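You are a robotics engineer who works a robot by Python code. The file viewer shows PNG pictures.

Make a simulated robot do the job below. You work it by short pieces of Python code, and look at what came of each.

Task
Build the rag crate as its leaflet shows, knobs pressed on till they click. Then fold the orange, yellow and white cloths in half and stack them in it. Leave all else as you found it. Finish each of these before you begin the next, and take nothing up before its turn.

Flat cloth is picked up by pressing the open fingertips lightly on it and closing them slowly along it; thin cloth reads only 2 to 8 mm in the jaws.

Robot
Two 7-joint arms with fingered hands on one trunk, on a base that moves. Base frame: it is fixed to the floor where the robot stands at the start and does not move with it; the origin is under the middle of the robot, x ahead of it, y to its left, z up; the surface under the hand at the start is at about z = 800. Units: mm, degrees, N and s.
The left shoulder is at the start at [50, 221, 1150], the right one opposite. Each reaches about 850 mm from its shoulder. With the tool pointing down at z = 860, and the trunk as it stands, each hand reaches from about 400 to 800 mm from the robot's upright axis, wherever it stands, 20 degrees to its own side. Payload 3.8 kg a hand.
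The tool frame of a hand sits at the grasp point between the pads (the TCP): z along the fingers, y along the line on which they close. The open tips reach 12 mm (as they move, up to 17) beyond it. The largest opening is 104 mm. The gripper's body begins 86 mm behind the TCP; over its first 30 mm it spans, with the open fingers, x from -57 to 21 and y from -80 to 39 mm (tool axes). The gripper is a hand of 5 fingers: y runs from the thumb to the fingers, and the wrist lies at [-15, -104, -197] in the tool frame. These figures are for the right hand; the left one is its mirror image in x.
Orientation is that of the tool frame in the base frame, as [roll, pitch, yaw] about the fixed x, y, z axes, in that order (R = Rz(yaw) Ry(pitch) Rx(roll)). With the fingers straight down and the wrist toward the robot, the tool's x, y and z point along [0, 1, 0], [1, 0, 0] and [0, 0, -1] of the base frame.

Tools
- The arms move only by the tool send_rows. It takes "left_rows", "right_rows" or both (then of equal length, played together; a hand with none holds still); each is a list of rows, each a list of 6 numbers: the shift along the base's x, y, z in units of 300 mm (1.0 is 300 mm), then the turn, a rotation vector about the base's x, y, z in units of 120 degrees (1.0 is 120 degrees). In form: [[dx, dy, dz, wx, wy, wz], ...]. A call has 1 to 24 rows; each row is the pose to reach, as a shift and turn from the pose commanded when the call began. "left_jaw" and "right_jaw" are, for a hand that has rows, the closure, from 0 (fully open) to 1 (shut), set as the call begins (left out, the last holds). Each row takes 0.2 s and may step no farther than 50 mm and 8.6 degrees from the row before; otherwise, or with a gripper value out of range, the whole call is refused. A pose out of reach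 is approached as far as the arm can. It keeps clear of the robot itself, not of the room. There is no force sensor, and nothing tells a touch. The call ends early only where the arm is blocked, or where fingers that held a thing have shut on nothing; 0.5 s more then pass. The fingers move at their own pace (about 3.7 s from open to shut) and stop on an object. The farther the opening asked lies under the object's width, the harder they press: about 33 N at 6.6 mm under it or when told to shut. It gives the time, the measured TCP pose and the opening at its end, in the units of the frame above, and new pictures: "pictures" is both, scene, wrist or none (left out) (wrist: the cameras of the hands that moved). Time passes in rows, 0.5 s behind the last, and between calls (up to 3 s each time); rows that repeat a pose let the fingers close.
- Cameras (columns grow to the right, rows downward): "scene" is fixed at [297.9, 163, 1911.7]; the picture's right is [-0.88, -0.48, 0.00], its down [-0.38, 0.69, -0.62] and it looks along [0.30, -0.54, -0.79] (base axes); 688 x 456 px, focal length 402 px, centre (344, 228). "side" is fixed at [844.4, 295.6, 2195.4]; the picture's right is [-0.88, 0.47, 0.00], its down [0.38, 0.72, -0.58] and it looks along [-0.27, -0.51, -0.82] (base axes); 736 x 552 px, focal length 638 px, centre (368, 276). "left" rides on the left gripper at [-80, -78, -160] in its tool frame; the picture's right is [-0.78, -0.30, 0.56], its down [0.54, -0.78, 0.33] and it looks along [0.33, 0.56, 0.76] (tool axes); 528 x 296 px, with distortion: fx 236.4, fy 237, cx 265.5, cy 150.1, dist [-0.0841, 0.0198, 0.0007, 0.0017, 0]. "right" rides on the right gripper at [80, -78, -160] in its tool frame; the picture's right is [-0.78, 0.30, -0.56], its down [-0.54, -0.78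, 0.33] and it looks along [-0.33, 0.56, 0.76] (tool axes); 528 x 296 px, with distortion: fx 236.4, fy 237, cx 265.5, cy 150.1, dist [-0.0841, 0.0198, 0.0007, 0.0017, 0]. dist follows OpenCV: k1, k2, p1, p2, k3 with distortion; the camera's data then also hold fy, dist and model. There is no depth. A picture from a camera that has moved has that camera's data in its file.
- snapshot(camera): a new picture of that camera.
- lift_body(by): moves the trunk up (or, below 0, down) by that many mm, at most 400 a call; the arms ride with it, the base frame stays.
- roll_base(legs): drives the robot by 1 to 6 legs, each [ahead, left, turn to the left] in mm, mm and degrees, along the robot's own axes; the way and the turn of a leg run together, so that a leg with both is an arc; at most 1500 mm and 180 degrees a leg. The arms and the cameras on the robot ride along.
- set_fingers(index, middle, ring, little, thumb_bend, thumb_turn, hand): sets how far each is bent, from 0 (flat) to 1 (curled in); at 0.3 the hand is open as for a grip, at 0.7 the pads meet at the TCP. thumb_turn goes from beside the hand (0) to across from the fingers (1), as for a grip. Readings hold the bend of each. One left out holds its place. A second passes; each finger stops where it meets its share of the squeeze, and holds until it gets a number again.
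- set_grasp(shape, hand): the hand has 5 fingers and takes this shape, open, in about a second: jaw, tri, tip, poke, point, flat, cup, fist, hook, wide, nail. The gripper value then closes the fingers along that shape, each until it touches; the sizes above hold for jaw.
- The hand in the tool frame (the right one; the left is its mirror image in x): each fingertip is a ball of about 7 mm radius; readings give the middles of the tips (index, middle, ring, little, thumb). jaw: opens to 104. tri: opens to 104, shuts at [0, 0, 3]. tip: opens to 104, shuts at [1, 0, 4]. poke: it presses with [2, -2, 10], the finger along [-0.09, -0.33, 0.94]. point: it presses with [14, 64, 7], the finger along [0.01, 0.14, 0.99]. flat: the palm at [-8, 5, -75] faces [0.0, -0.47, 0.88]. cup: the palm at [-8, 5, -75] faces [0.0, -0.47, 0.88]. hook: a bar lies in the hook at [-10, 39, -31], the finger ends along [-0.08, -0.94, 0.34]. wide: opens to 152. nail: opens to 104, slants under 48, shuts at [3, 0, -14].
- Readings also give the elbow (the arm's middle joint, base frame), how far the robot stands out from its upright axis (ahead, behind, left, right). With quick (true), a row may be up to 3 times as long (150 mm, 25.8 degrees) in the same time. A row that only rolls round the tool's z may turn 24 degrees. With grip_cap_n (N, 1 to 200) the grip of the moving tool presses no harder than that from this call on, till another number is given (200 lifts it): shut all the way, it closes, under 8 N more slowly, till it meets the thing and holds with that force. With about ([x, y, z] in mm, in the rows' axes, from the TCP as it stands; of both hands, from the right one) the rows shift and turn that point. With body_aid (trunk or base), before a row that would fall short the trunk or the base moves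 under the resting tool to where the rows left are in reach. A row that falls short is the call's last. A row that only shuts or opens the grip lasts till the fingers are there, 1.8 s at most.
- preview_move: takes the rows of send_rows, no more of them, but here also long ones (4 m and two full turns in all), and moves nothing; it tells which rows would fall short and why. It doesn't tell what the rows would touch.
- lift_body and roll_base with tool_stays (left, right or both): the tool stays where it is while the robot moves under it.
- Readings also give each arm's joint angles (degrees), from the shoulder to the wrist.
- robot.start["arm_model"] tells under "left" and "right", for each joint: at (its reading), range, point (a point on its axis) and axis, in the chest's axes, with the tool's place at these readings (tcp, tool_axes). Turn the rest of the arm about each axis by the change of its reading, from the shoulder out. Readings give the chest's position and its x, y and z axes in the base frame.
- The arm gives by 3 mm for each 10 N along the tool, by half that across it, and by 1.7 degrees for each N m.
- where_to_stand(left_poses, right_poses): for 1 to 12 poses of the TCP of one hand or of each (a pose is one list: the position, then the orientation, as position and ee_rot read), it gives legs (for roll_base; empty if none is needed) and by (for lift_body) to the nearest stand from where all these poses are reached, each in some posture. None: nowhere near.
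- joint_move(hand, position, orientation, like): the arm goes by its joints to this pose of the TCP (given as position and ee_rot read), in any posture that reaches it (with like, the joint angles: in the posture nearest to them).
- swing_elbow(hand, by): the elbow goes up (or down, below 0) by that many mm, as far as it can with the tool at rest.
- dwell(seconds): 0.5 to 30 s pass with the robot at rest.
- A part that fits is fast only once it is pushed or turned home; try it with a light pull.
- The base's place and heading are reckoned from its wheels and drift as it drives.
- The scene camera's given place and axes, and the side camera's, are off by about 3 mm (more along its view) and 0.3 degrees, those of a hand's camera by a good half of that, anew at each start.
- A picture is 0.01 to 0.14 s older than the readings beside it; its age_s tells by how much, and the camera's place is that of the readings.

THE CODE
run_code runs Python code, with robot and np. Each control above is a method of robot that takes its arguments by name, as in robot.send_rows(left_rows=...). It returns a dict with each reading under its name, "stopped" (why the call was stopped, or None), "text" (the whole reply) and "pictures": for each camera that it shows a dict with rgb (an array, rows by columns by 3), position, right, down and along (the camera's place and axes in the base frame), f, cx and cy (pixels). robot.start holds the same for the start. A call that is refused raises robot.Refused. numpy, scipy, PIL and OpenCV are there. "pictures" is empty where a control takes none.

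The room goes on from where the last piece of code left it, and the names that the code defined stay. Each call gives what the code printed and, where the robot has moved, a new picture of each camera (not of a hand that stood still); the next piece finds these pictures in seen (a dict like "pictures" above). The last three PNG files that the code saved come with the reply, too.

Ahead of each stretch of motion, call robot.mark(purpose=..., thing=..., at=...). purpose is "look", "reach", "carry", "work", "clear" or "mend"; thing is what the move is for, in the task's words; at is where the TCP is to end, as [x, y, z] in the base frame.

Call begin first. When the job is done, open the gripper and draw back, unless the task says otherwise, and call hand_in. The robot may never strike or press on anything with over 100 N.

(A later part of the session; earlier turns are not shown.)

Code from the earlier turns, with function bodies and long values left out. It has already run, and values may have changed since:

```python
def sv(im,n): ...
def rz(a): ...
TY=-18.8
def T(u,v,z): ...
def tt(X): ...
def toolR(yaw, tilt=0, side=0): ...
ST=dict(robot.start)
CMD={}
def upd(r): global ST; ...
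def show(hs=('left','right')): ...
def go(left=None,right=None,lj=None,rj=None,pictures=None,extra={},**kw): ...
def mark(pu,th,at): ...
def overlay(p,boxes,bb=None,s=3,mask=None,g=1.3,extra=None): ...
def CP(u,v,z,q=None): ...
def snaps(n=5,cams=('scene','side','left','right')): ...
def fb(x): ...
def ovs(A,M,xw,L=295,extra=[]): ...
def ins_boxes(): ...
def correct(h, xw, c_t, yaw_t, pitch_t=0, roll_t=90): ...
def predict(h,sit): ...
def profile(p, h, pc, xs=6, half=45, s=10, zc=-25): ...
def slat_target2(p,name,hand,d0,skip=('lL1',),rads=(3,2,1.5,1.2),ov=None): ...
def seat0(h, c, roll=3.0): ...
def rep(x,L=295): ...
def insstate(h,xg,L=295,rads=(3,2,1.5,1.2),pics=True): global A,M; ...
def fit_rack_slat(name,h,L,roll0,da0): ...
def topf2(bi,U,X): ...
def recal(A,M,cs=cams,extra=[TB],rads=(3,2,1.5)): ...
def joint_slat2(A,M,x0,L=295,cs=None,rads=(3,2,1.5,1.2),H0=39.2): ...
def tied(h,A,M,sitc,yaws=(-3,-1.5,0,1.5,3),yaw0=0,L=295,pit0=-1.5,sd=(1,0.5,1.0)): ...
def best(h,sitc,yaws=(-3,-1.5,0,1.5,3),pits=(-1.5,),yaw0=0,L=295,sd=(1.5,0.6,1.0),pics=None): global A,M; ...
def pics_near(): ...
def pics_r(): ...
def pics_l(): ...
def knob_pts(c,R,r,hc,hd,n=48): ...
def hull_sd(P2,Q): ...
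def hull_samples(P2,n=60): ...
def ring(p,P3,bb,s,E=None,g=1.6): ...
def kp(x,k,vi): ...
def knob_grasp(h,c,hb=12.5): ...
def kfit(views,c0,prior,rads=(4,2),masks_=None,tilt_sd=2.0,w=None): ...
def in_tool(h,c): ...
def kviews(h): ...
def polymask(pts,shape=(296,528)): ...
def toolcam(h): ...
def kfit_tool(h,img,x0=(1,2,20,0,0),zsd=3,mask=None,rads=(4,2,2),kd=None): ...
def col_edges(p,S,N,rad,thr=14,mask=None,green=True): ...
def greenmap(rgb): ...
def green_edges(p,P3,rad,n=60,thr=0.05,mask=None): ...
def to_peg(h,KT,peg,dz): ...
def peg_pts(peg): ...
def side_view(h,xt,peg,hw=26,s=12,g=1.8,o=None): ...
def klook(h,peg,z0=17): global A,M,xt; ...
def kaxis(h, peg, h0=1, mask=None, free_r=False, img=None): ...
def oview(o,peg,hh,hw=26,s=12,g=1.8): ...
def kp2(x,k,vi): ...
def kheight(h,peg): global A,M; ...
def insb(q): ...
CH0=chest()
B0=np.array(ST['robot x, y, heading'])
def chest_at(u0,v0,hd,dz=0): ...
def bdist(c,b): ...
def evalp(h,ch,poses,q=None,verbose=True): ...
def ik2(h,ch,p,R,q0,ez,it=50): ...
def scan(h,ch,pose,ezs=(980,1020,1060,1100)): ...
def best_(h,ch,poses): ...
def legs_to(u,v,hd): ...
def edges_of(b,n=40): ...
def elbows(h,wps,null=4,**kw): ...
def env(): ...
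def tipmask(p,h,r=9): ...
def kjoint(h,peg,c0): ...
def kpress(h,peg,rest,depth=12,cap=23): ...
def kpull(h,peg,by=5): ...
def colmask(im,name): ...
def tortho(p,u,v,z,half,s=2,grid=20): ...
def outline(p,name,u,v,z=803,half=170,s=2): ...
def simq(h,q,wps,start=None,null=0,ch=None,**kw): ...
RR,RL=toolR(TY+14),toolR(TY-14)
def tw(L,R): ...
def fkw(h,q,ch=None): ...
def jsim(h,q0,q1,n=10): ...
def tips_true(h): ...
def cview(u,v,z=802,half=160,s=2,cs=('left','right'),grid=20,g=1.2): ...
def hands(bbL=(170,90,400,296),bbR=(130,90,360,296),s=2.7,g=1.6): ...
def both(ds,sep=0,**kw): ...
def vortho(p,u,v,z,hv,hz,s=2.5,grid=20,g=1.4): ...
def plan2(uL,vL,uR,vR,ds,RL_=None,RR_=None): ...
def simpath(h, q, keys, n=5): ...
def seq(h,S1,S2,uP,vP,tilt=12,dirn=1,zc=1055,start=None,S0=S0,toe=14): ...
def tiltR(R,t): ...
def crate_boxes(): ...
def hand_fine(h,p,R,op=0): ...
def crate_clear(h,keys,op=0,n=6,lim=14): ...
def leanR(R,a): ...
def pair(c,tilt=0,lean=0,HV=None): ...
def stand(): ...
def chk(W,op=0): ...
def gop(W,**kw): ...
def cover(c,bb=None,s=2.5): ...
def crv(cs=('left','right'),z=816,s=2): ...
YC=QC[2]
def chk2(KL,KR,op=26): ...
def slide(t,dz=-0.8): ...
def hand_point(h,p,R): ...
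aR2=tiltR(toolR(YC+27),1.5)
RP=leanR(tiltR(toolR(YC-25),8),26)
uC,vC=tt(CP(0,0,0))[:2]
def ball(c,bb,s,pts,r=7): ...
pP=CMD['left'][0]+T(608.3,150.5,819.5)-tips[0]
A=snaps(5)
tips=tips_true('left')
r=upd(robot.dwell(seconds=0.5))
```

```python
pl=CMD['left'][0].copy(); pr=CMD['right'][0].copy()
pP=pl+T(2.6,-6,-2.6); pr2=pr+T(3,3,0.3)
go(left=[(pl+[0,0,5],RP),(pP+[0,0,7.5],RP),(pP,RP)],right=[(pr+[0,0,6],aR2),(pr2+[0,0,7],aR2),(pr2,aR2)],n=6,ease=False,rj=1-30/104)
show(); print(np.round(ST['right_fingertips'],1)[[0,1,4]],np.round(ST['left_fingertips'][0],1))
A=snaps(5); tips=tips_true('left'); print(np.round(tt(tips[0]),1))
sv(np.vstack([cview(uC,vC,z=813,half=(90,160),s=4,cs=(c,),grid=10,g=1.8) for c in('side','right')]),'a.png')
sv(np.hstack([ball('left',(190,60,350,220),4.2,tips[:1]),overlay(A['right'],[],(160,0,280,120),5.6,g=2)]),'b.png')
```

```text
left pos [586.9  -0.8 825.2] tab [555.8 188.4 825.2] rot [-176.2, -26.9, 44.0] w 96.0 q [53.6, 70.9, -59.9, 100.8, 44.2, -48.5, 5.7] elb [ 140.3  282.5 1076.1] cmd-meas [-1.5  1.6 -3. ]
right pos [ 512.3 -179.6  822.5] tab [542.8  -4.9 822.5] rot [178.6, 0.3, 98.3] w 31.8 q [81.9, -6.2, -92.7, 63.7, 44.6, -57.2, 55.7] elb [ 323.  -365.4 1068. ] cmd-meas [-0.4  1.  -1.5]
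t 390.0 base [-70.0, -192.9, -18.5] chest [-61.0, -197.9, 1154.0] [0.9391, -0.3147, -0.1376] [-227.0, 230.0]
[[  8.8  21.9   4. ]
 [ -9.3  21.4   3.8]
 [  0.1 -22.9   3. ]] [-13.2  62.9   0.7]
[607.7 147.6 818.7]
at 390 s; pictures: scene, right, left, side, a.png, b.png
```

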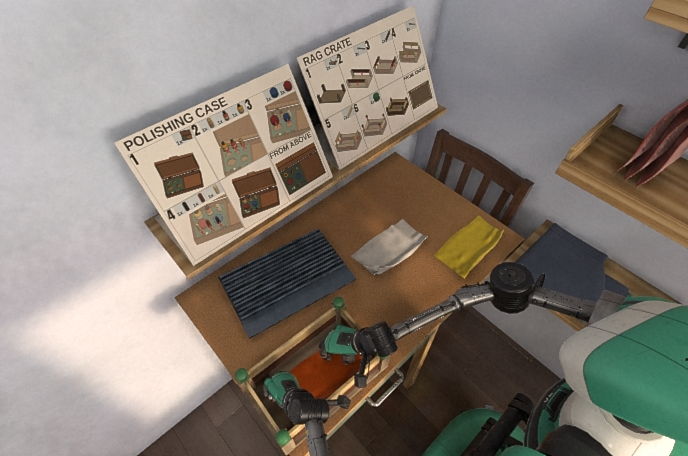

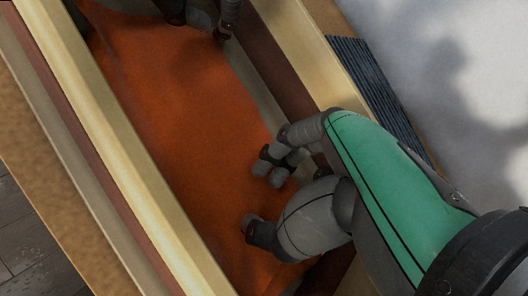

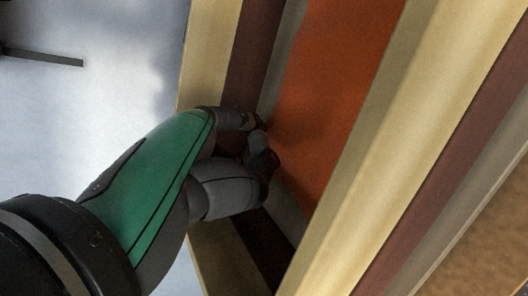

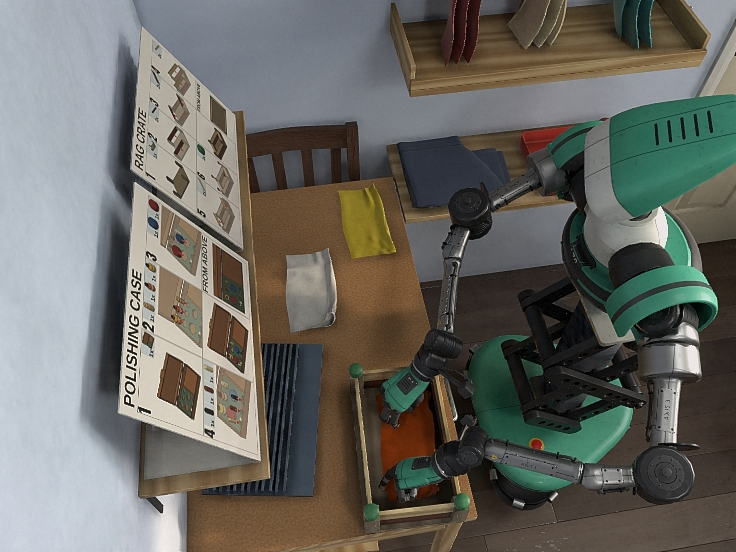

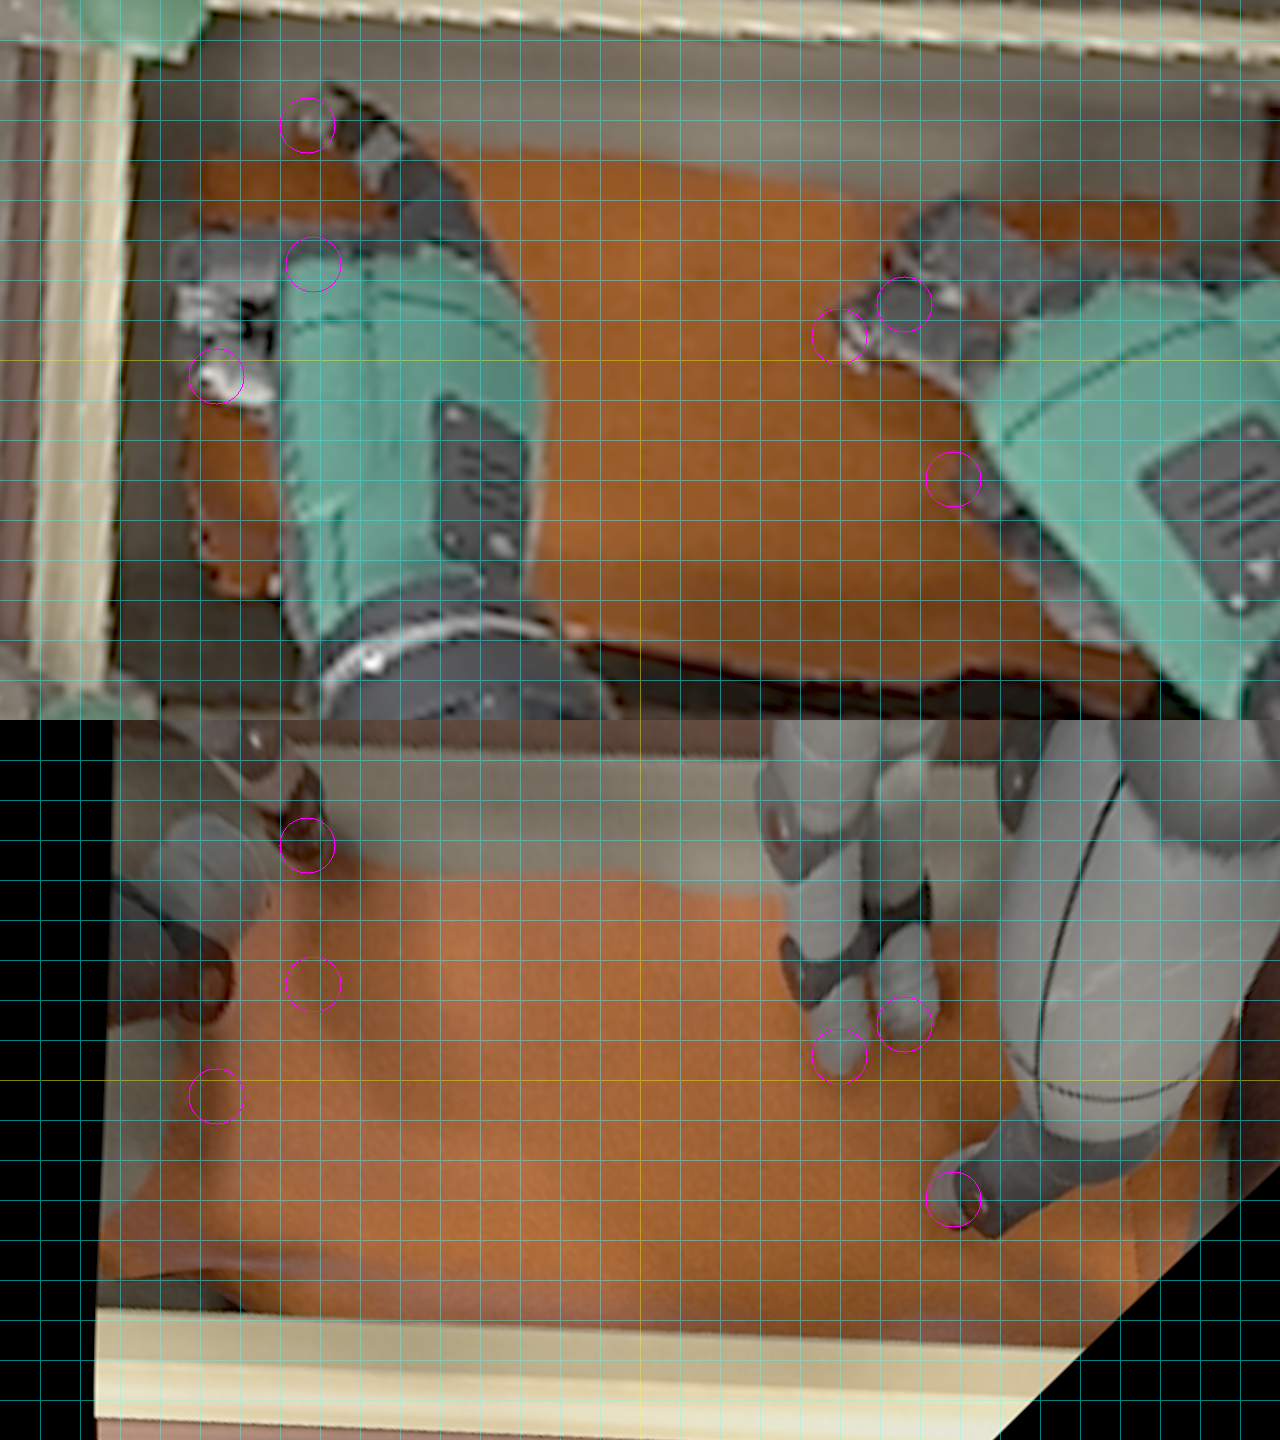

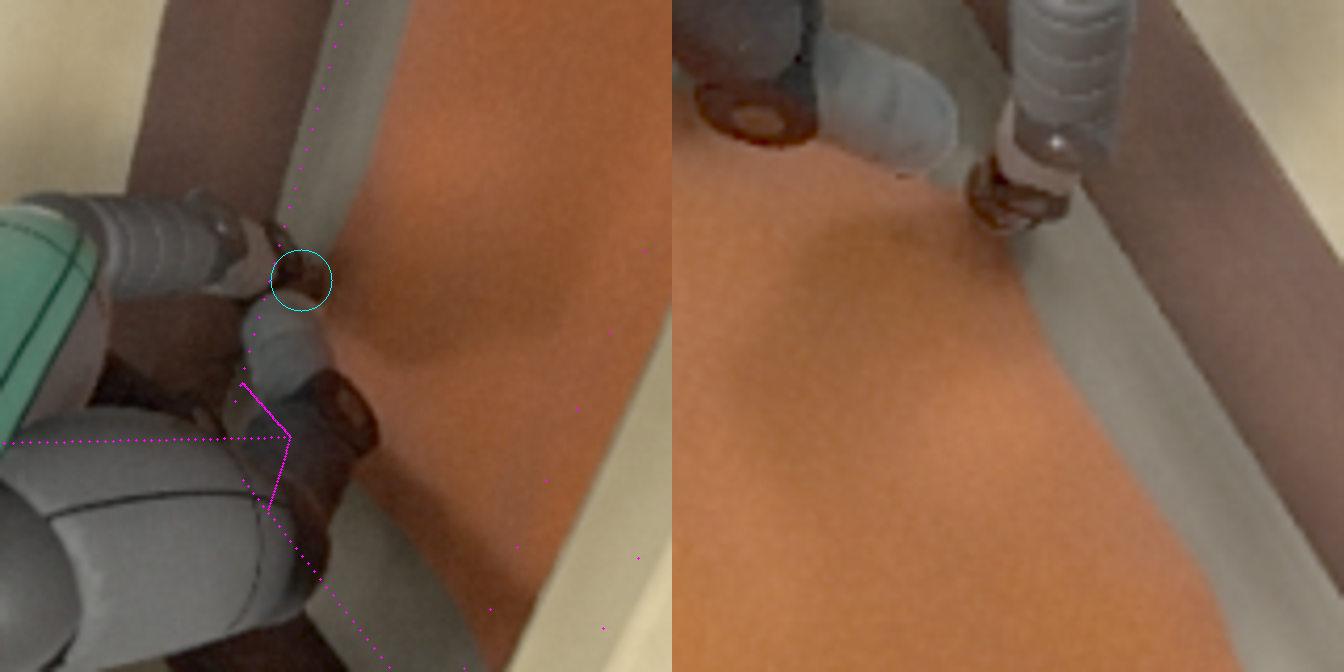

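```python
pr=CMD['right'][0].copy(); mark('mend','orange cloth',pr+T(-3,-22,0))
print(crate_clear('right',[(pr,aR2),(pr+T(-3,-24,0),aR2)],op=30))
go(right=[(pr+T(-2,-14,0),aR2)],n=3,ease=False)
show(); print(np.round(ST['right_fingertips'],1)[[0,1,4]],np.round(ST['left_fingertips'][0],1))
A=snaps(5); tips=tips_true('left'); print(np.round(tt(tips[0]),1))
sv(np.vstack([cview(uC,vC,z=813,half=(90,160),s=4,cs=(c,),grid=10,g=1.8) for c in('side','right')]),'a.png')
```

```text
{('palm3', 'short-1'): (11, np.float64(1.0)), ('rl', 'short-1'): (14, np.float64(1.0))}
left pos [587.5  -1.  825.2] tab [556.5 188.4 825.2] rot [-176.5, -26.8, 44.3] w 0.0 q [53.5, 70.9, -59.8, 100.9, 43.9, -48.3, 6.1] elb [ 140.2  283.3 1076. ] cmd-meas [-2.1  1.8 -3. ]
right pos [ 505.9 -191.3  822.6] tab [540.6 -18.1 822.6] rot [178.5, 0.2, 98.3] w 30.0 q [81.9, -3.0, -92.6, 68.0, 43.9, -57.9, 56.7] elb [ 326.2 -381.2 1067. ] cmd-meas [-0.4  0.1 -1.6]
t 391.1 base [-69.9, -192.9, -18.5] chest [-60.6, -197.7, 1153.9] [0.9391, -0.3148, -0.138] [-227.0, 230.0]
[[  8.8  21.9   4. ]
 [ -9.3  21.4   3.8]
 [  1.6 -21.5   3.1]] [-13.2  62.9   0.7]
[608.4 147.7 819. ]
at 391 s; pictures: scene, right, left, side, a.png
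```

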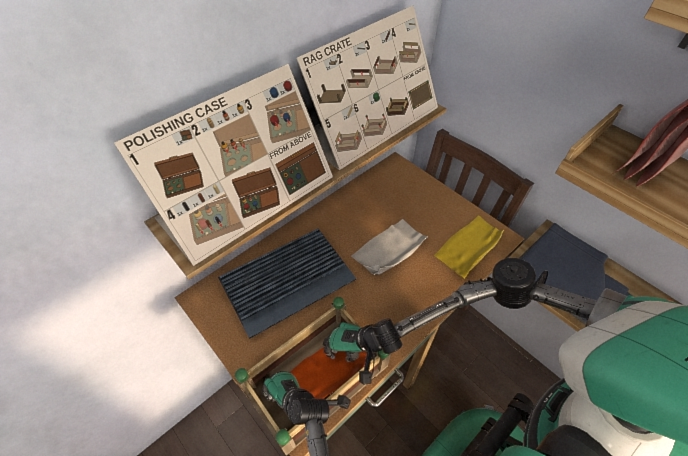

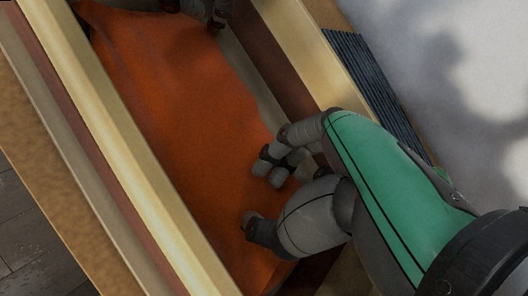

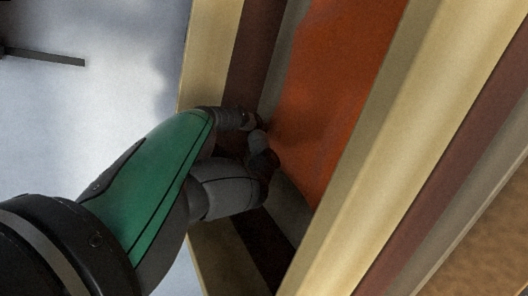

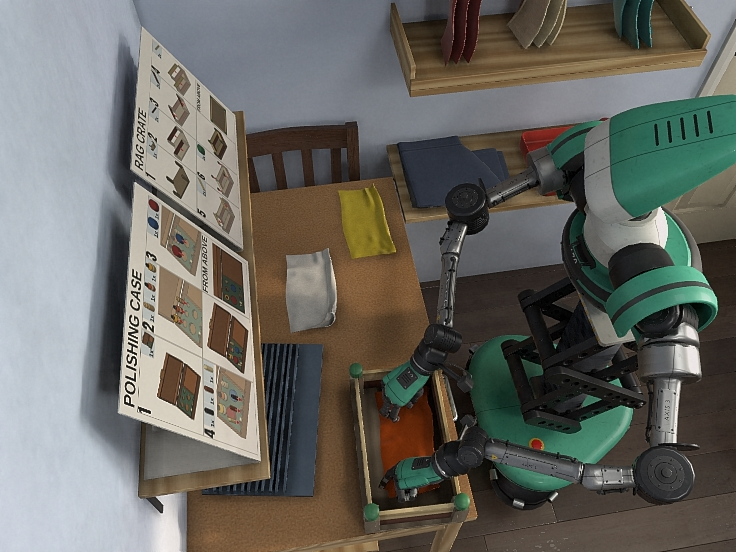

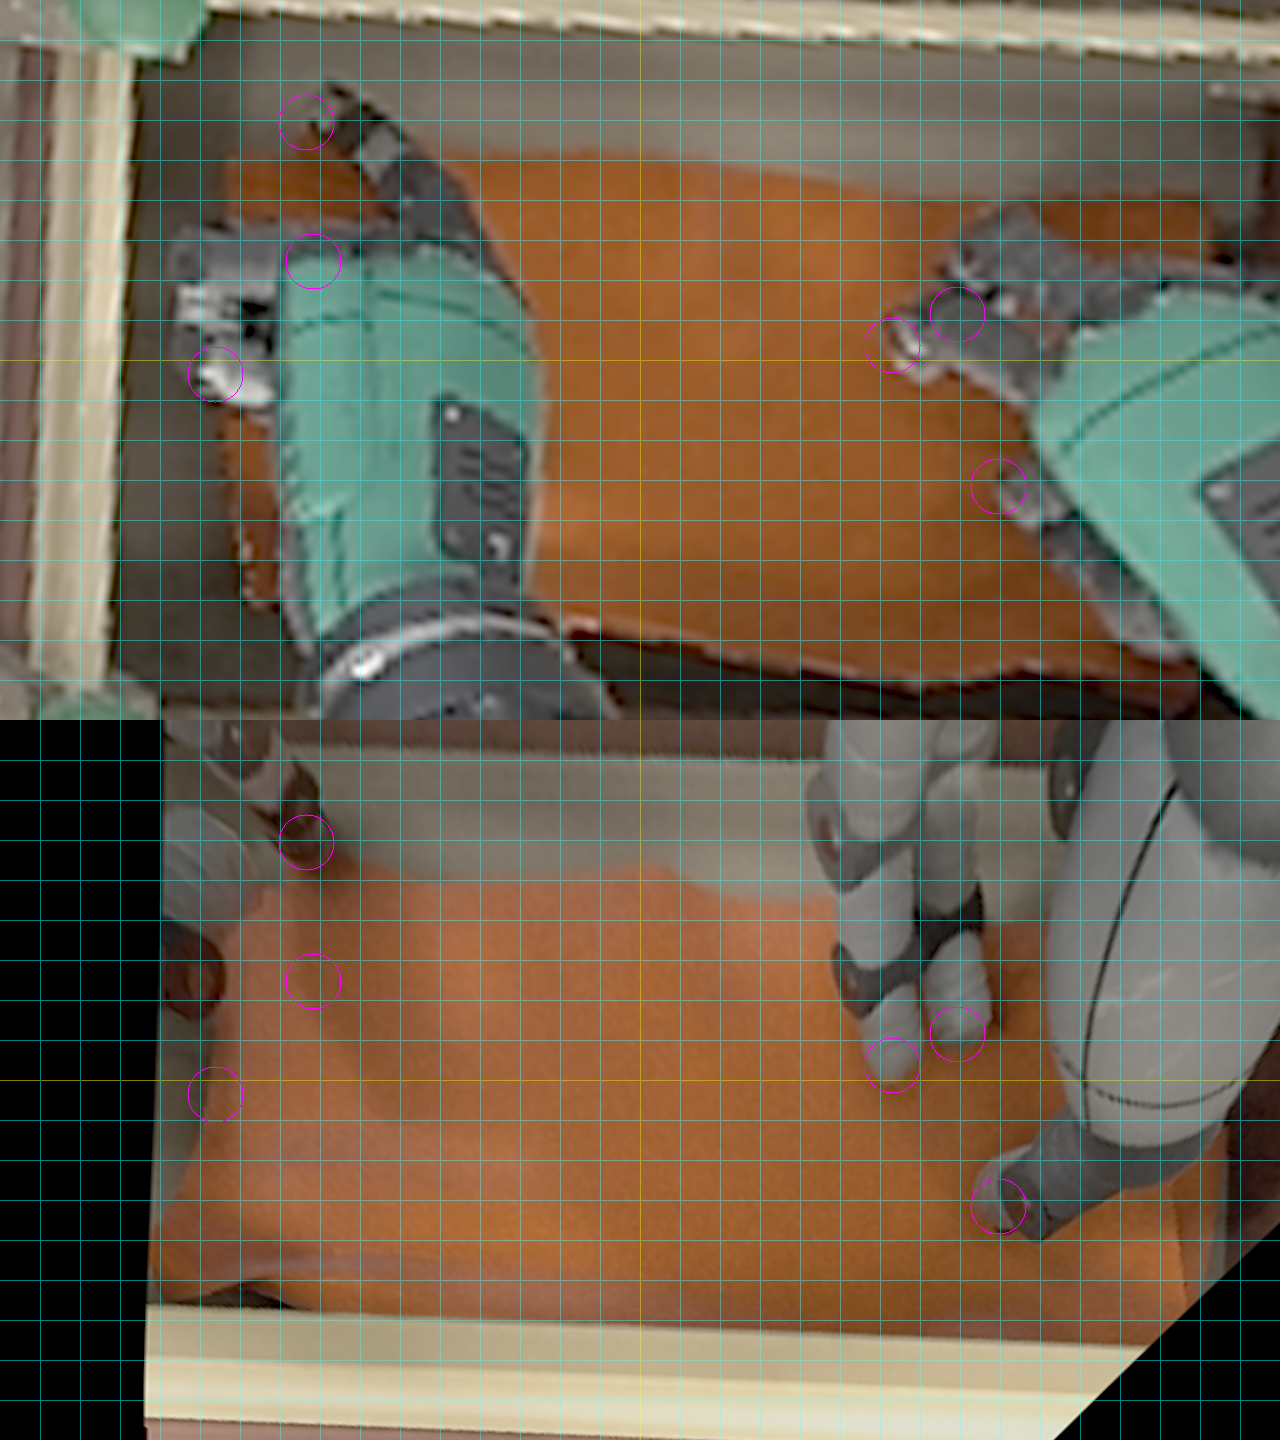

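```python
pr=CMD['right'][0].copy(); pl=CMD['left'][0].copy()
go(right=[(pr+T(-1,-12.5,0),aR2)],n=3,ease=False)
A=snaps(4)
im1=cview(uC,vC,z=813,half=(90,160),s=4,cs=('side',),grid=10,g=1.8)
go(left=[(pl+T(3,11,0),RP)],right=[(pr+T(5,-1.5,0),aR2)],n=3,ease=False)
show(); print(np.round(ST['right_fingertips'],1)[[0,1,4]],np.round(ST['left_fingertips'][0],1))
A=snaps(4)
sv(np.vstack([im1,cview(uC,vC,z=813,half=(90,160),s=4,cs=('side',),grid=10,g=1.8)]),'a.png')
sv(cview(uC,vC,z=813,half=(90,160),s=4,cs=('right',),grid=10,g=1.8),'b.png')
```

```text
left pos [593.    6.7 825.2] tab [559.2 197.4 825.2] rot [-176.5, -26.6, 43.9] w 0.0 q [53.6, 71.3, -59.6, 99.3, 45.9, -46.9, 3.7] elb [ 139.1  282.7 1076.9] cmd-meas [-1.2  3.6 -3. ]
right pos [ 509.7 -197.   822.4] tab [546.  -22.2 822.4] rot [178.6, 0.4, 98.3] w 19.2 q [82.6, -2.9, -93.4, 67.2, 45.1, -57.0, 56.2] elb [ 326.6 -382.  1069.9] cmd-meas [ 0.   2.7 -1.4]
t 394.2 base [-70.0, -193.0, -18.5] chest [-60.9, -198.4, 1154.0] [0.9391, -0.3149, -0.1379] [-227.0, 230.0]
[[  8.7  15.8   4.4]
 [ -9.6  14.7   4.5]
 [ -0.2 -15.9   1.7]] [-15.2  62.7  -1.4]
at 394 s; pictures: scene, right, left, side, a.png, b.png
```

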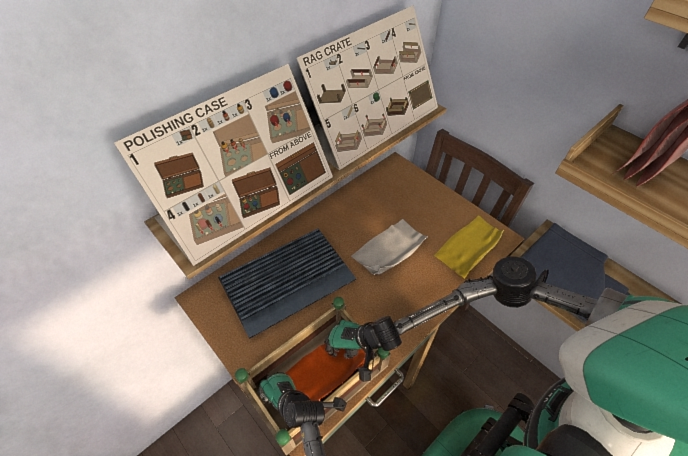

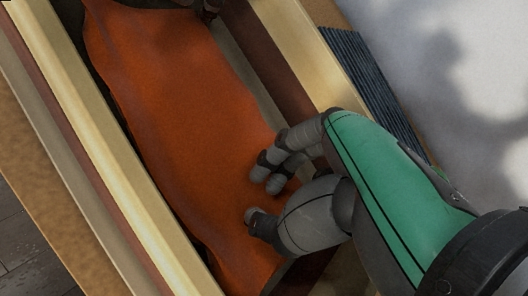

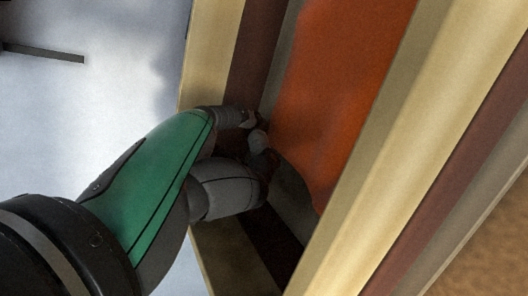

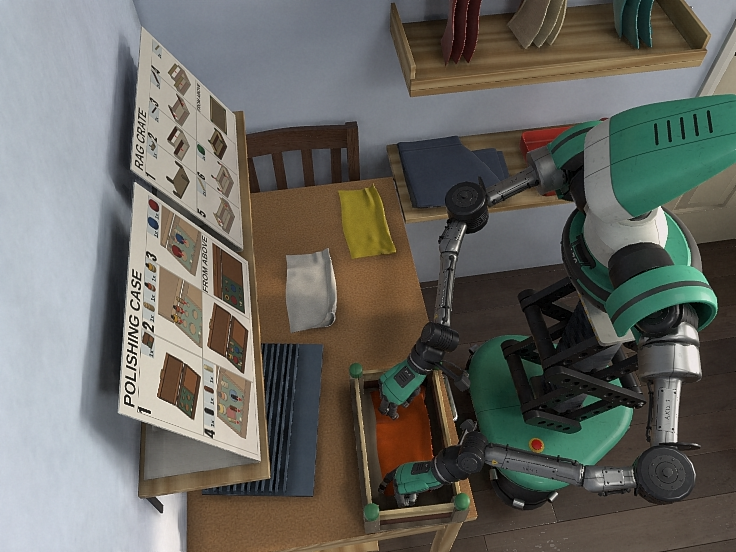

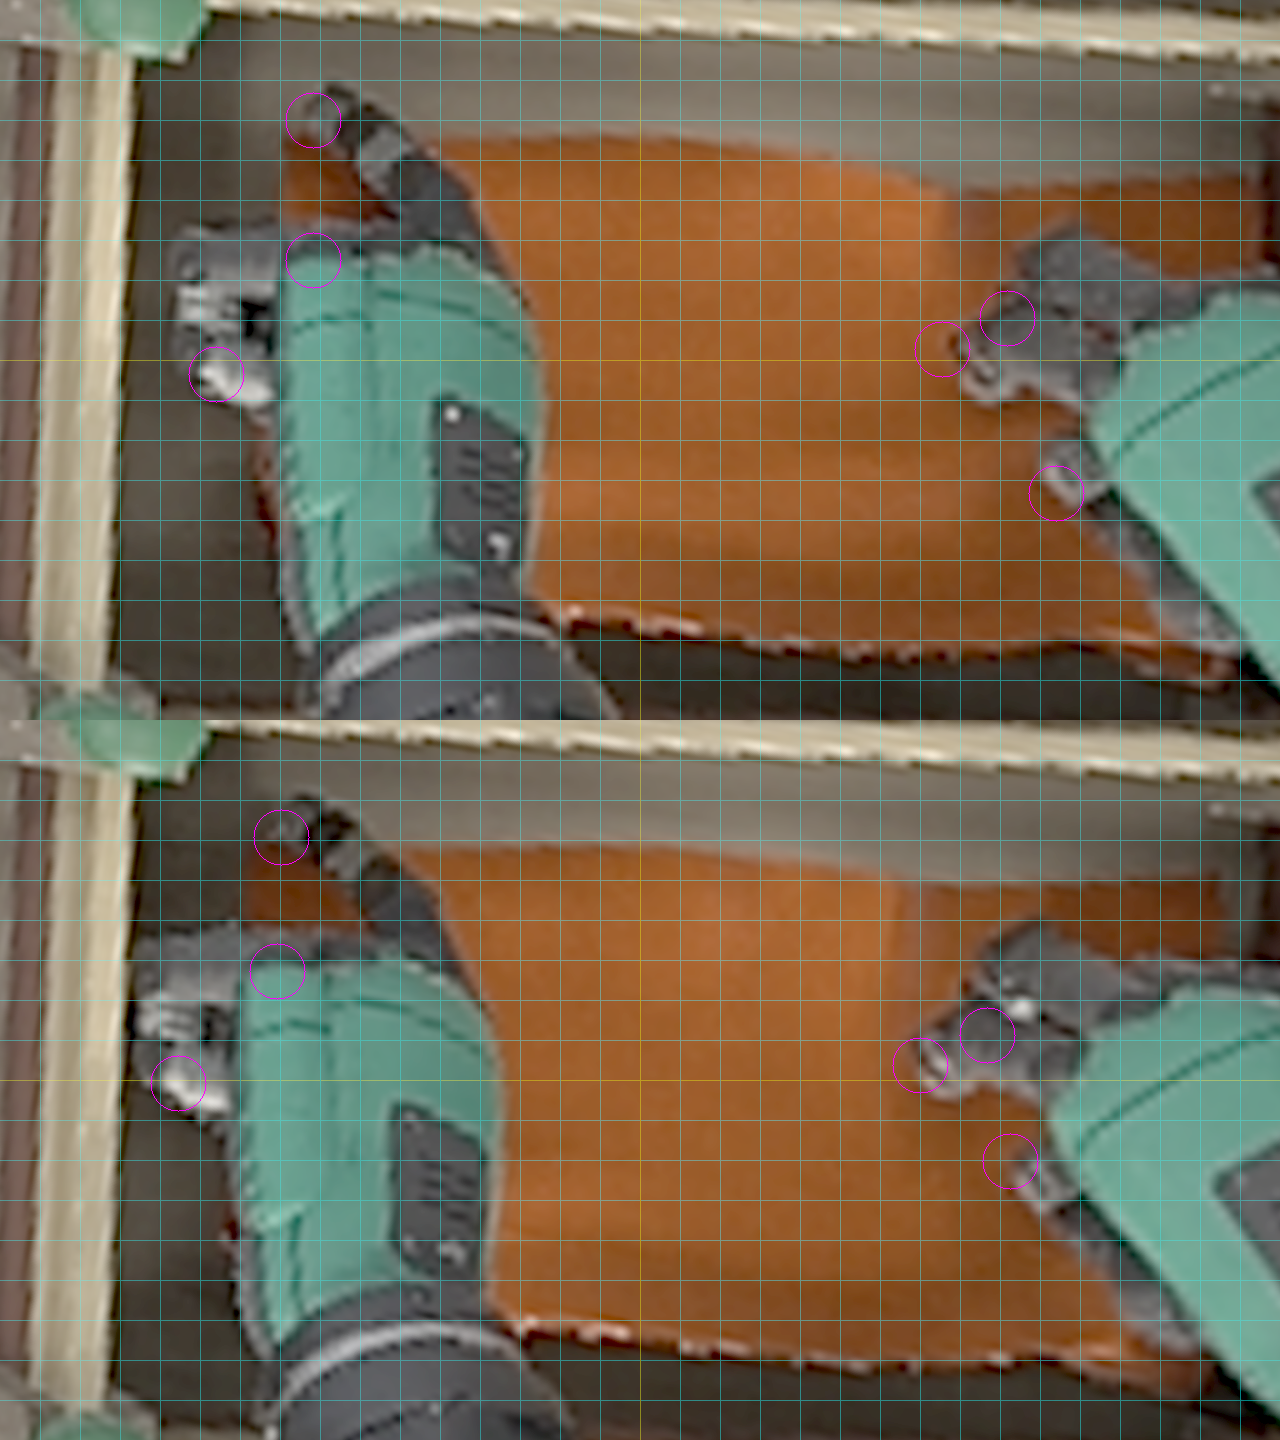

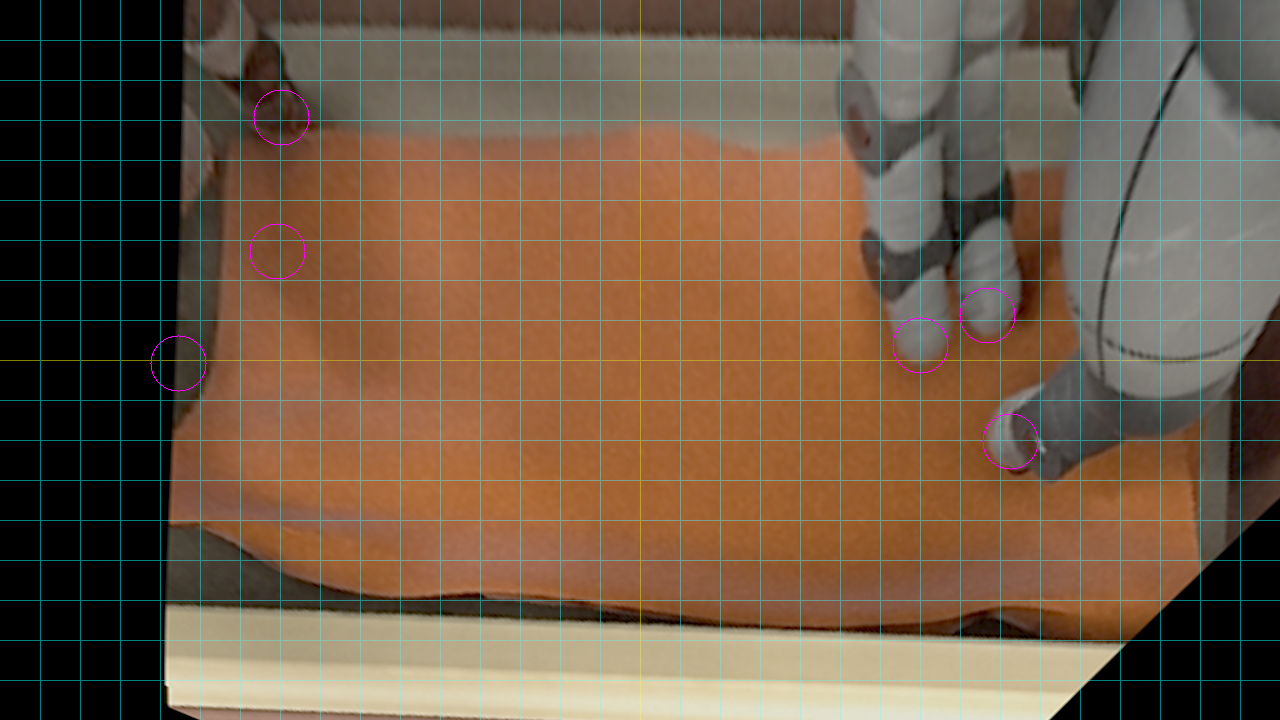

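```python
pr=CMD['right'][0].copy(); pl=CMD['left'][0].copy()
mark('clear','orange cloth',T(535,-50,965))
KL=[(pl+T(0,-3,25),RP),(T(535,160,900),leanR(toolR(TY-20),14)),(T(530,140,965),RL)]
KR=[(pr+T(0,0,25),aR2),(T(535,-35,900),toolR(TY+22)),(T(530,-50,965),RR)]
chk2(KL,KR,op=30)
go(left=KL,right=KR,n=6,rj=1-30/104); show()
A=snaps(5)
sv(np.vstack([cview(uC,vC,z=813,half=(90,160),s=4,cs=(c,),grid=10,g=1.7) for c in('left','right')]),'a.png')
sv(cview(540,-608,half=(120,170),s=2,cs=('side','scene'),g=1.3),'b.png')
```

```text
left [(42, 4, 176), (39, 4, 191), (38, 4, 222)] ([127, 295, 1116], [63, 77, -49, 106, 77, -62, 13])
   {('palm3', 'short+1'): (13, np.float64(0.0)), ('thumbbase', 'short+1'): (14, np.float64(0.0)), ('thumbbase', 'post-1+1'): (12, np.float64(0.0)), ('thumbbase', 'long-1'): (15, np.float64(0.0)), ('thumbmid', 'short+1'): (5, np.float64(0.0)), ('thumbdist', 'short+1'): (0, np.float64(0.0)), ('thumbtip', 'short+1'): (-3, np.float64(0.0)), ('lit_p', 'short+1'): (2, np.float64(0.0)), ('ring_p', 'short+1'): (14, np.float64(0.0)), ('mid_t', 'short+1'): (5, np.float64(0.0)), ('rl', 'short+1'): (3, np.float64(0.0))}
right [(20, 2, 158), (21, 2, 177), (24, 2, 172)] ([340, -405, 1136], [95, 1, -84, 80, 52, -79, 67])
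   {}
hands gap 39 hands gap 10 hands gap 16 left pos [547.7 -39.2 964.2] tab [531.1 139.4 964.2] rot [-180.0, 0.2, 57.3] w 0.0 q [63.9, 76.9, -49.8, 105.9, 76.9, -62.3, 13.3] elb [ 128.   293.9 1116.3] cmd-meas [-0.9  0.9  0.8]
right pos [ 486.1 -220.1  964.1] tab [531.1 -51.7 964.1] rot [-179.9, -0.4, 85.3] w 29.8 q [94.1, 2.0, -83.6, 80.7, 51.8, -79.3, 66.1] elb [ 340.4 -407.  1133.1] cmd-meas [-0.5  2.   0.9]
t 396.1 base [-70.0, -192.9, -18.5] chest [-59.9, -197.8, 1154.4] [0.939, -0.3149, -0.1384] [-227.0, 230.0]
at 396 s; pictures: scene, right, left, side, a.png, b.png
```

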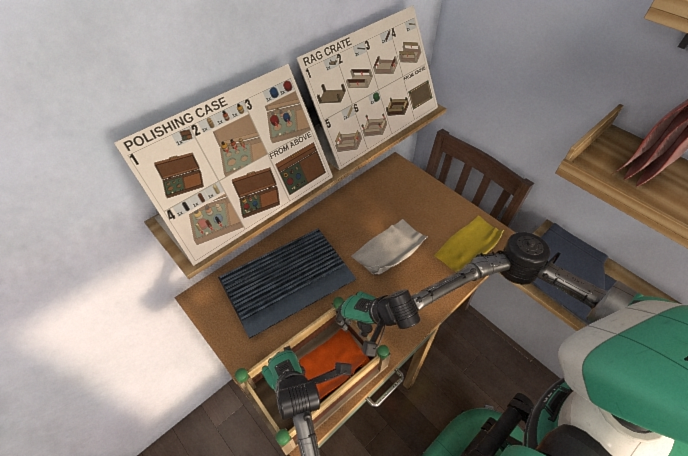

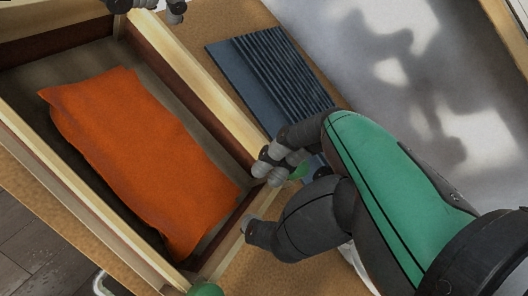

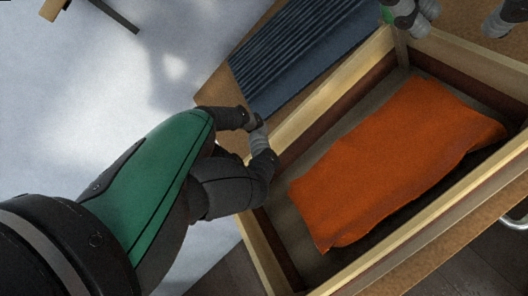

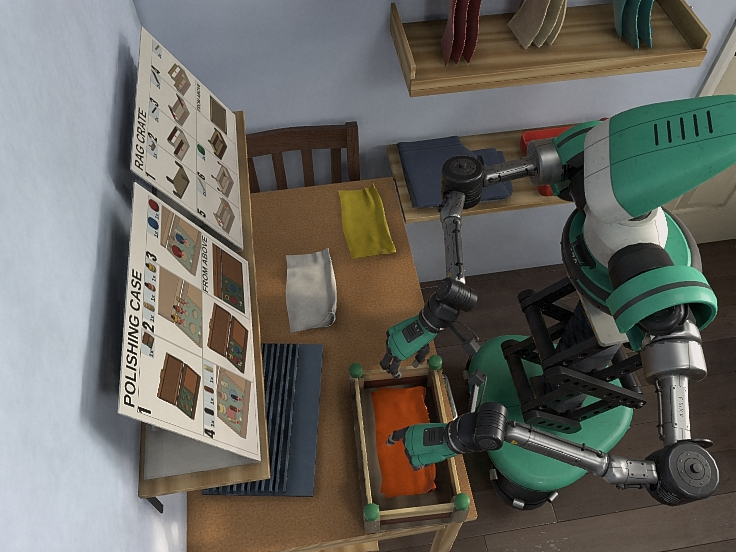

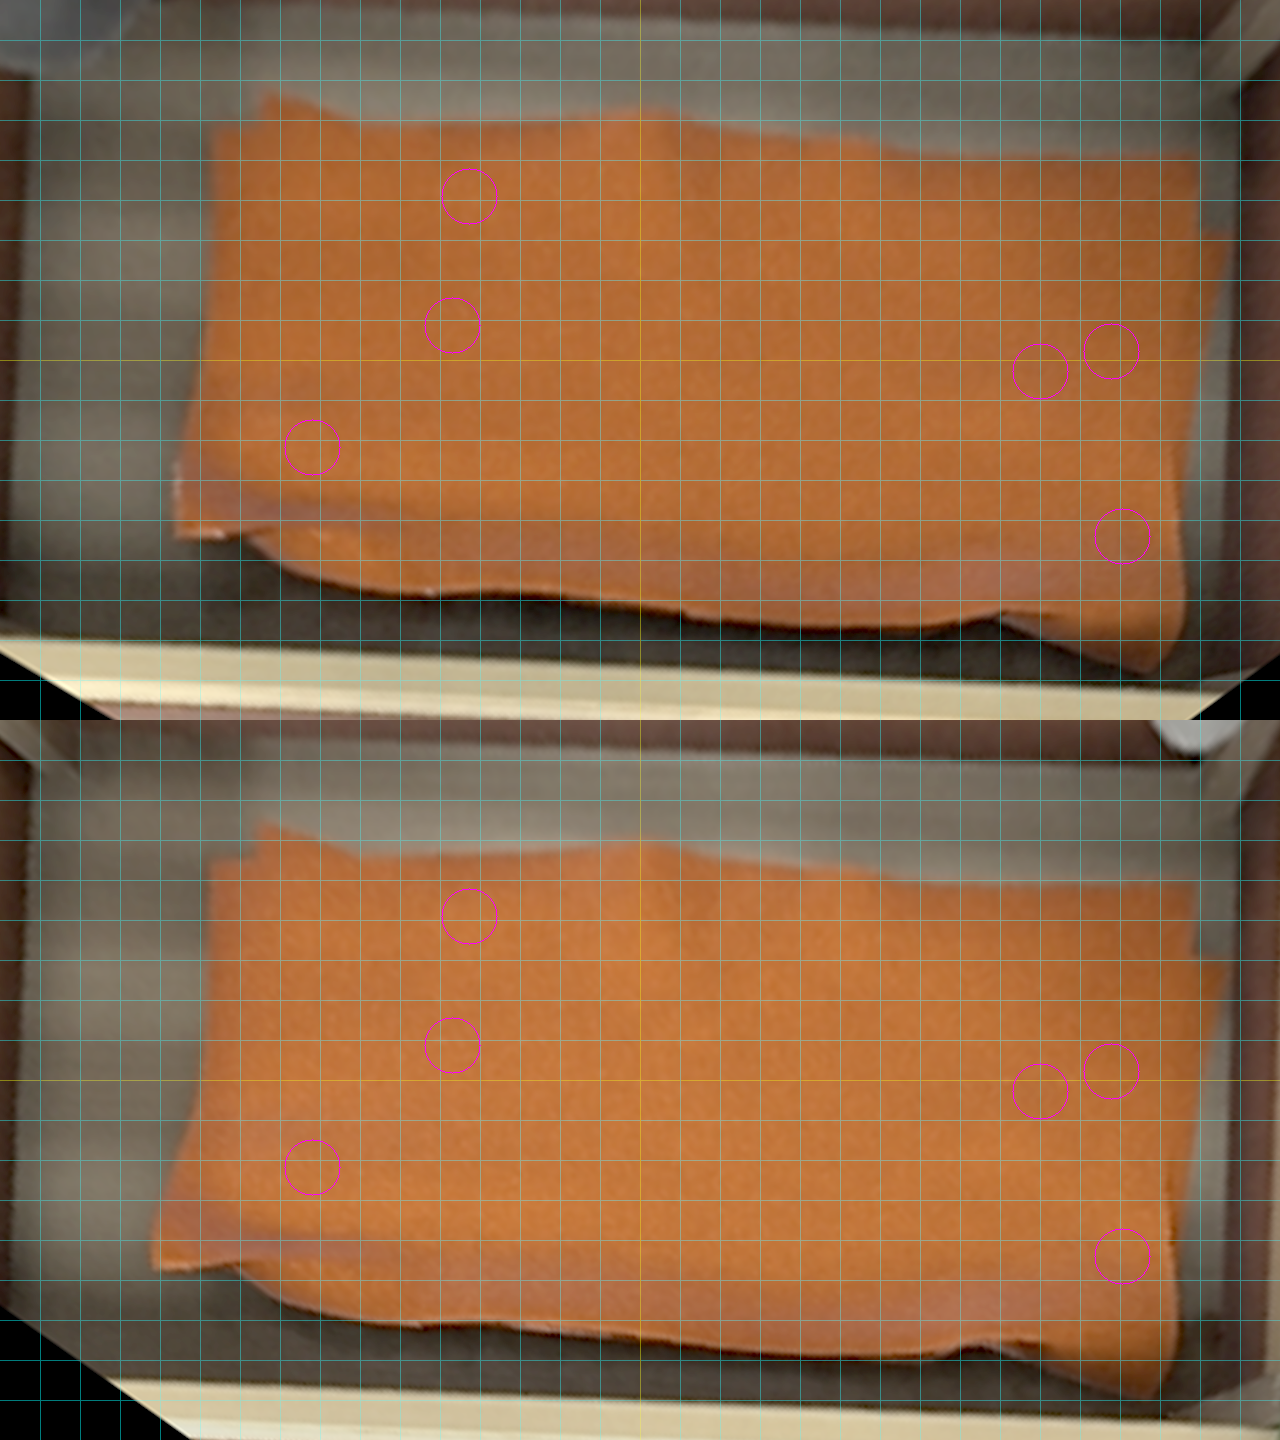

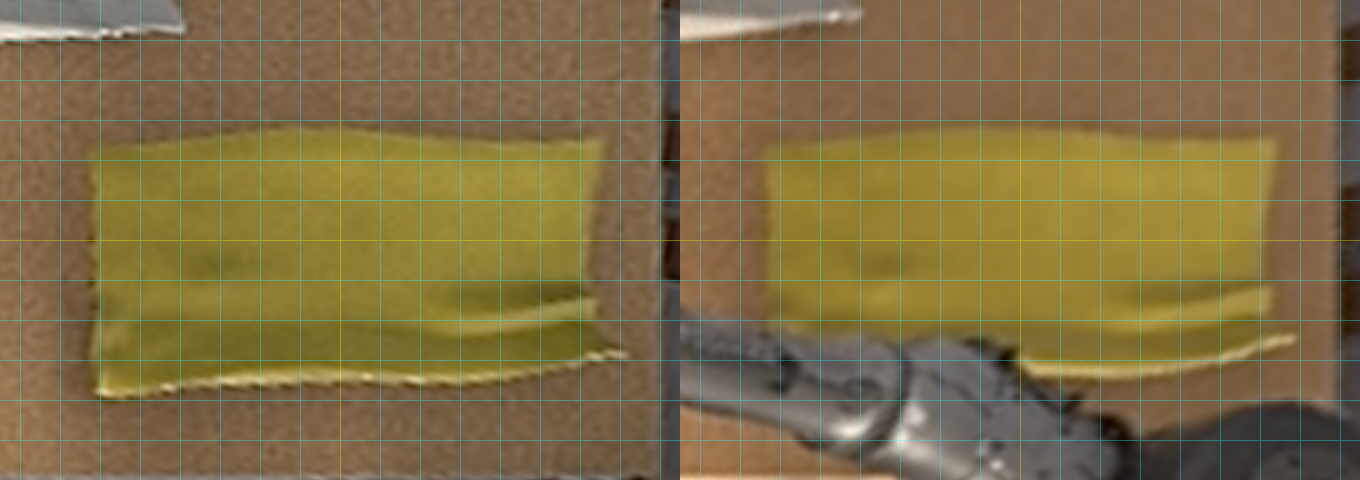

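```python
def chest_at(u0,v0,hd,dz=0):
    Rr=rz(TY+hd-B0[2]); return T(u0,v0,dz)+Rr@(CH0[0]-[B0[0],B0[1],0]),Rr@CH0[1]
def move_with(p,R,Sa,Sb):
    Rr=rz(Sb[2]-Sa[2]); return T(Sb[0],Sb[1],0)+Rr@(p-T(Sa[0],Sa[1],0)),Rr@R
Sa=stand(); res=[]
for u0 in(-5,40,90):
  for v0 in(-205,-250,-290):
    for hd in(-12,-20,-28):
        Sb=(u0,v0,hd,0); mm=[];cc=[]
        for h,s in(('left',1),('right',-1)):
            R0=toolR(TY+5-14*s); pk=T(474-8*s,-608+93*s,810)
            p1,R1=move_with(pk+[0,0,150],R0,Sb,Sa)
            p3,R3=move_with(pk+T(40,0,225),tiltR(R0,9),Sb,Sa)
            K_=[(*CMD[h],Sa),(p1,R1,Sa),(pk+[0,0,150],R0,Sb),(pk,R0,Sb),(pk+T(30,0,140),tiltR(R0,4),Sb)]
            q,o=simpath(h,ST[h+'_joint angles'],K_,n=4); mm.append(min((x[0],x[1]) for x in o)); cc.append(min((x[2],x[3]) for x in o))
        res.append((min(mm)[0],Sb,mm,cc,np.round(tt(p1))))
res.sort(key=lambda x:-min(x[0],min(x[3])[0]/2))
for r_ in res[:12]: print(r_)
```

```text
(14, (-5, -205, -20, 0), [(14, 6), (42, 6)], [(95, 'post-1-1'), (28, 'upshelf')], array([ 625., -501.,  960.]))
(11, (-5, -250, -20, 0), [(11, 6), (41, 6)], [(77, 'post-1-1'), (28, 'upshelf')], array([ 609., -459.,  960.]))
(14, (-5, -290, -12, 0), [(14, 6), (37, 4)], [(89, 'post-1-1'), (19, 'upshelf')], array([ 559., -503.,  960.]))
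(9, (-5, -205, -28, 0), [(9, 6), (41, 2)], [(72, 'post-1-1'), (32, 'upshelf')], array([ 660., -411.,  960.]))
(16, (-5, -250, -12, 0), [(16, 6), (37, 4)], [(102, 'post-1-1'), (18, 'upshelf')], array([ 568., -542.,  960.]))
(9, (-5, -290, -20, 0), [(9, 6), (41, 6)], [(68, 'post-1-1'), (28, 'upshelf')], array([ 595., -422.,  960.]))
(9, (40, -205, -20, 0), [(9, 6), (40, 4)], [(69, 'post-1-1'), (23, 'upshelf')], array([ 583., -517.,  960.]))
(7, (-5, -205, -12, 0), [(7, 2), (37, 4)], [(127, 'post-1-1'), (19, 'upshelf')], array([ 577., -586.,  960.]))
(6, (-5, -250, -28, 0), [(6, 6), (40, 2)], [(60, 'post-1-1'), (33, 'upshelf')], array([ 639., -371.,  960.]))
(6, (40, -250, -20, 0), [(6, 6), (40, 4)], [(56, 'post-1-1'), (23, 'upshelf')], array([ 567., -475.,  960.]))
(7, (40, -205, -12, 0), [(7, 2), (32, 4)], [(92, 'post-1-1'), (11, 'upshelf')], array([ 533., -596.,  960.]))
(11, (40, -250, -12, 0), [(11, 6), (32, 4)], [(72, 'post-1-1'), (11, 'upshelf')], array([ 524., -552.,  960.]))
at 396 s; pictures: none, as the robot has not moved
```

```python
Sb=(Sa[0],Sa[1],-20,0)
for h,s in(('left',1),('right',-1)):
    R0=toolR(TY+5-14*s); pk=T(474-8*s,-608+93*s,810); Rc=toolR(YC-3-14*s)
    pt,Rt=move_with(*CMD[h],Sa,Sb)
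    pm,Rm=T(570,-230+93*s,1030),tiltR(toolR(TY-14-14*s),10)
    pm2,Rm2=move_with(pm,Rm,Sb,Sa)
    K_=[(*CMD[h],Sa),(pt,Rt,Sb),(T(505,-520+93*s,915),tiltR(toolR(TY-14*s),3),Sb),(pk+[0,0,60],R0,Sb),(pk,R0,Sb),(pk+T(30,0,135),tiltR(R0,8),Sb),(T(550,-420+93*s,1010),tiltR(toolR(TY-5-14*s),12),Sb),(pm,Rm,Sb),(pm2,Rm2,Sa),
        (CP(108,93*s,1015),tiltR(Rc,4),Sa),(CP(108,93*s,972),Rc,Sa),(CP(-36,93*s,845),tiltR(Rc,-20),Sa)]
    q,o=simpath(h,ST[h+'_joint angles'],K_,n=5); print(h,tt(pm2))
    for x in o: print('  ',x)
```

```text
left [ 510.7   57.9 1030. ]
   (35, 4, 201, 'post-11', [292, 218, 1117], [64, 78, -50, 106, 77, -62, 13])
   (21, 6, 79, 'post-1-1', [387, -65, 1039], [74, 15, -70, 95, 28, -94, 72])
   (18, 2, 78, 'post-1-1', [351, -156, 1034], [73, -5, -74, 73, 24, -92, 79])
   (18, 2, 91, 'post-1-1', [340, -156, 1013], [69, -5, -78, 68, 21, -86, 82])
   (18, 2, 95, 'post-1-1', [363, -160, 1069], [80, -4, -73, 75, 22, -96, 77])
   (17, 6, 102, 'post-1-1', [399, 32, 1075], [78, 34, -63, 112, 33, -94, 61])
   (20, 4, 153, 'post-11', [307, 206, 1117], [69, 74, -48, 124, 59, -73, 39])
   (18, 4, 212, 'post-11', [145, 289, 1117], [69, 74, -48, 124, 59, -73, 39])
   (28, 4, 214, 'post-11', [241, 230, 1104], [79, 52, -49, 71, 72, -69, -6])
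   (46, 6, 190, 'post-11', [246, 222, 1094], [77, 50, -51, 67, 73, -69, -8])
   (43, 6, 161, 'post-11', [172, 268, 1072], [60, 65, -54, 86, 80, -72, 0])
right [ 575.2 -116.5 1030. ]
   (24, 2, 80, 'upshelf', [249, -511, 1134], [94, 1, -84, 80, 52, -80, 66])
   (39, 2, 33, 'upshelf', [72, -703, 1111], [85, 54, -79, 89, 82, -50, 0])
   (58, 4, 40, 'upshelf', [63, -704, 1097], [80, 55, -77, 73, 97, -52, -28])
   (64, 6, 50, 'upshelf', [70, -697, 1075], [75, 52, -78, 69, 98, -46, -33])
   (64, 6, 37, 'upshelf', [65, -706, 1113], [85, 55, -73, 74, 98, -51, -28])
   (48, 4, 12, 'upshelf', [116, -685, 1139], [94, 45, -80, 96, 66, -53, 27])
   (40, 2, -2, 'upshelf', [218, -583, 1160], [99, 17, -82, 91, 53, -71, 58])
   (40, 2, 17, 'upshelf', [336, -483, 1160], [99, 17, -82, 91, 53, -71, 58])
   (4, 2, 119, 'upshelf', [314, -306, 1170], [101, -19, -82, 33, 58, -66, 45])
   (-12, 2, 229, 'post-1-1', [305, -286, 1155], [98, -23, -82, 22, 60, -63, 39])
   (5, 2, 162, 'post-1-1', [323, -349, 1084], [84, -10, -86, 56, 62, -75, 58])
at 396 s; pictures: none, as the robot has not moved
```

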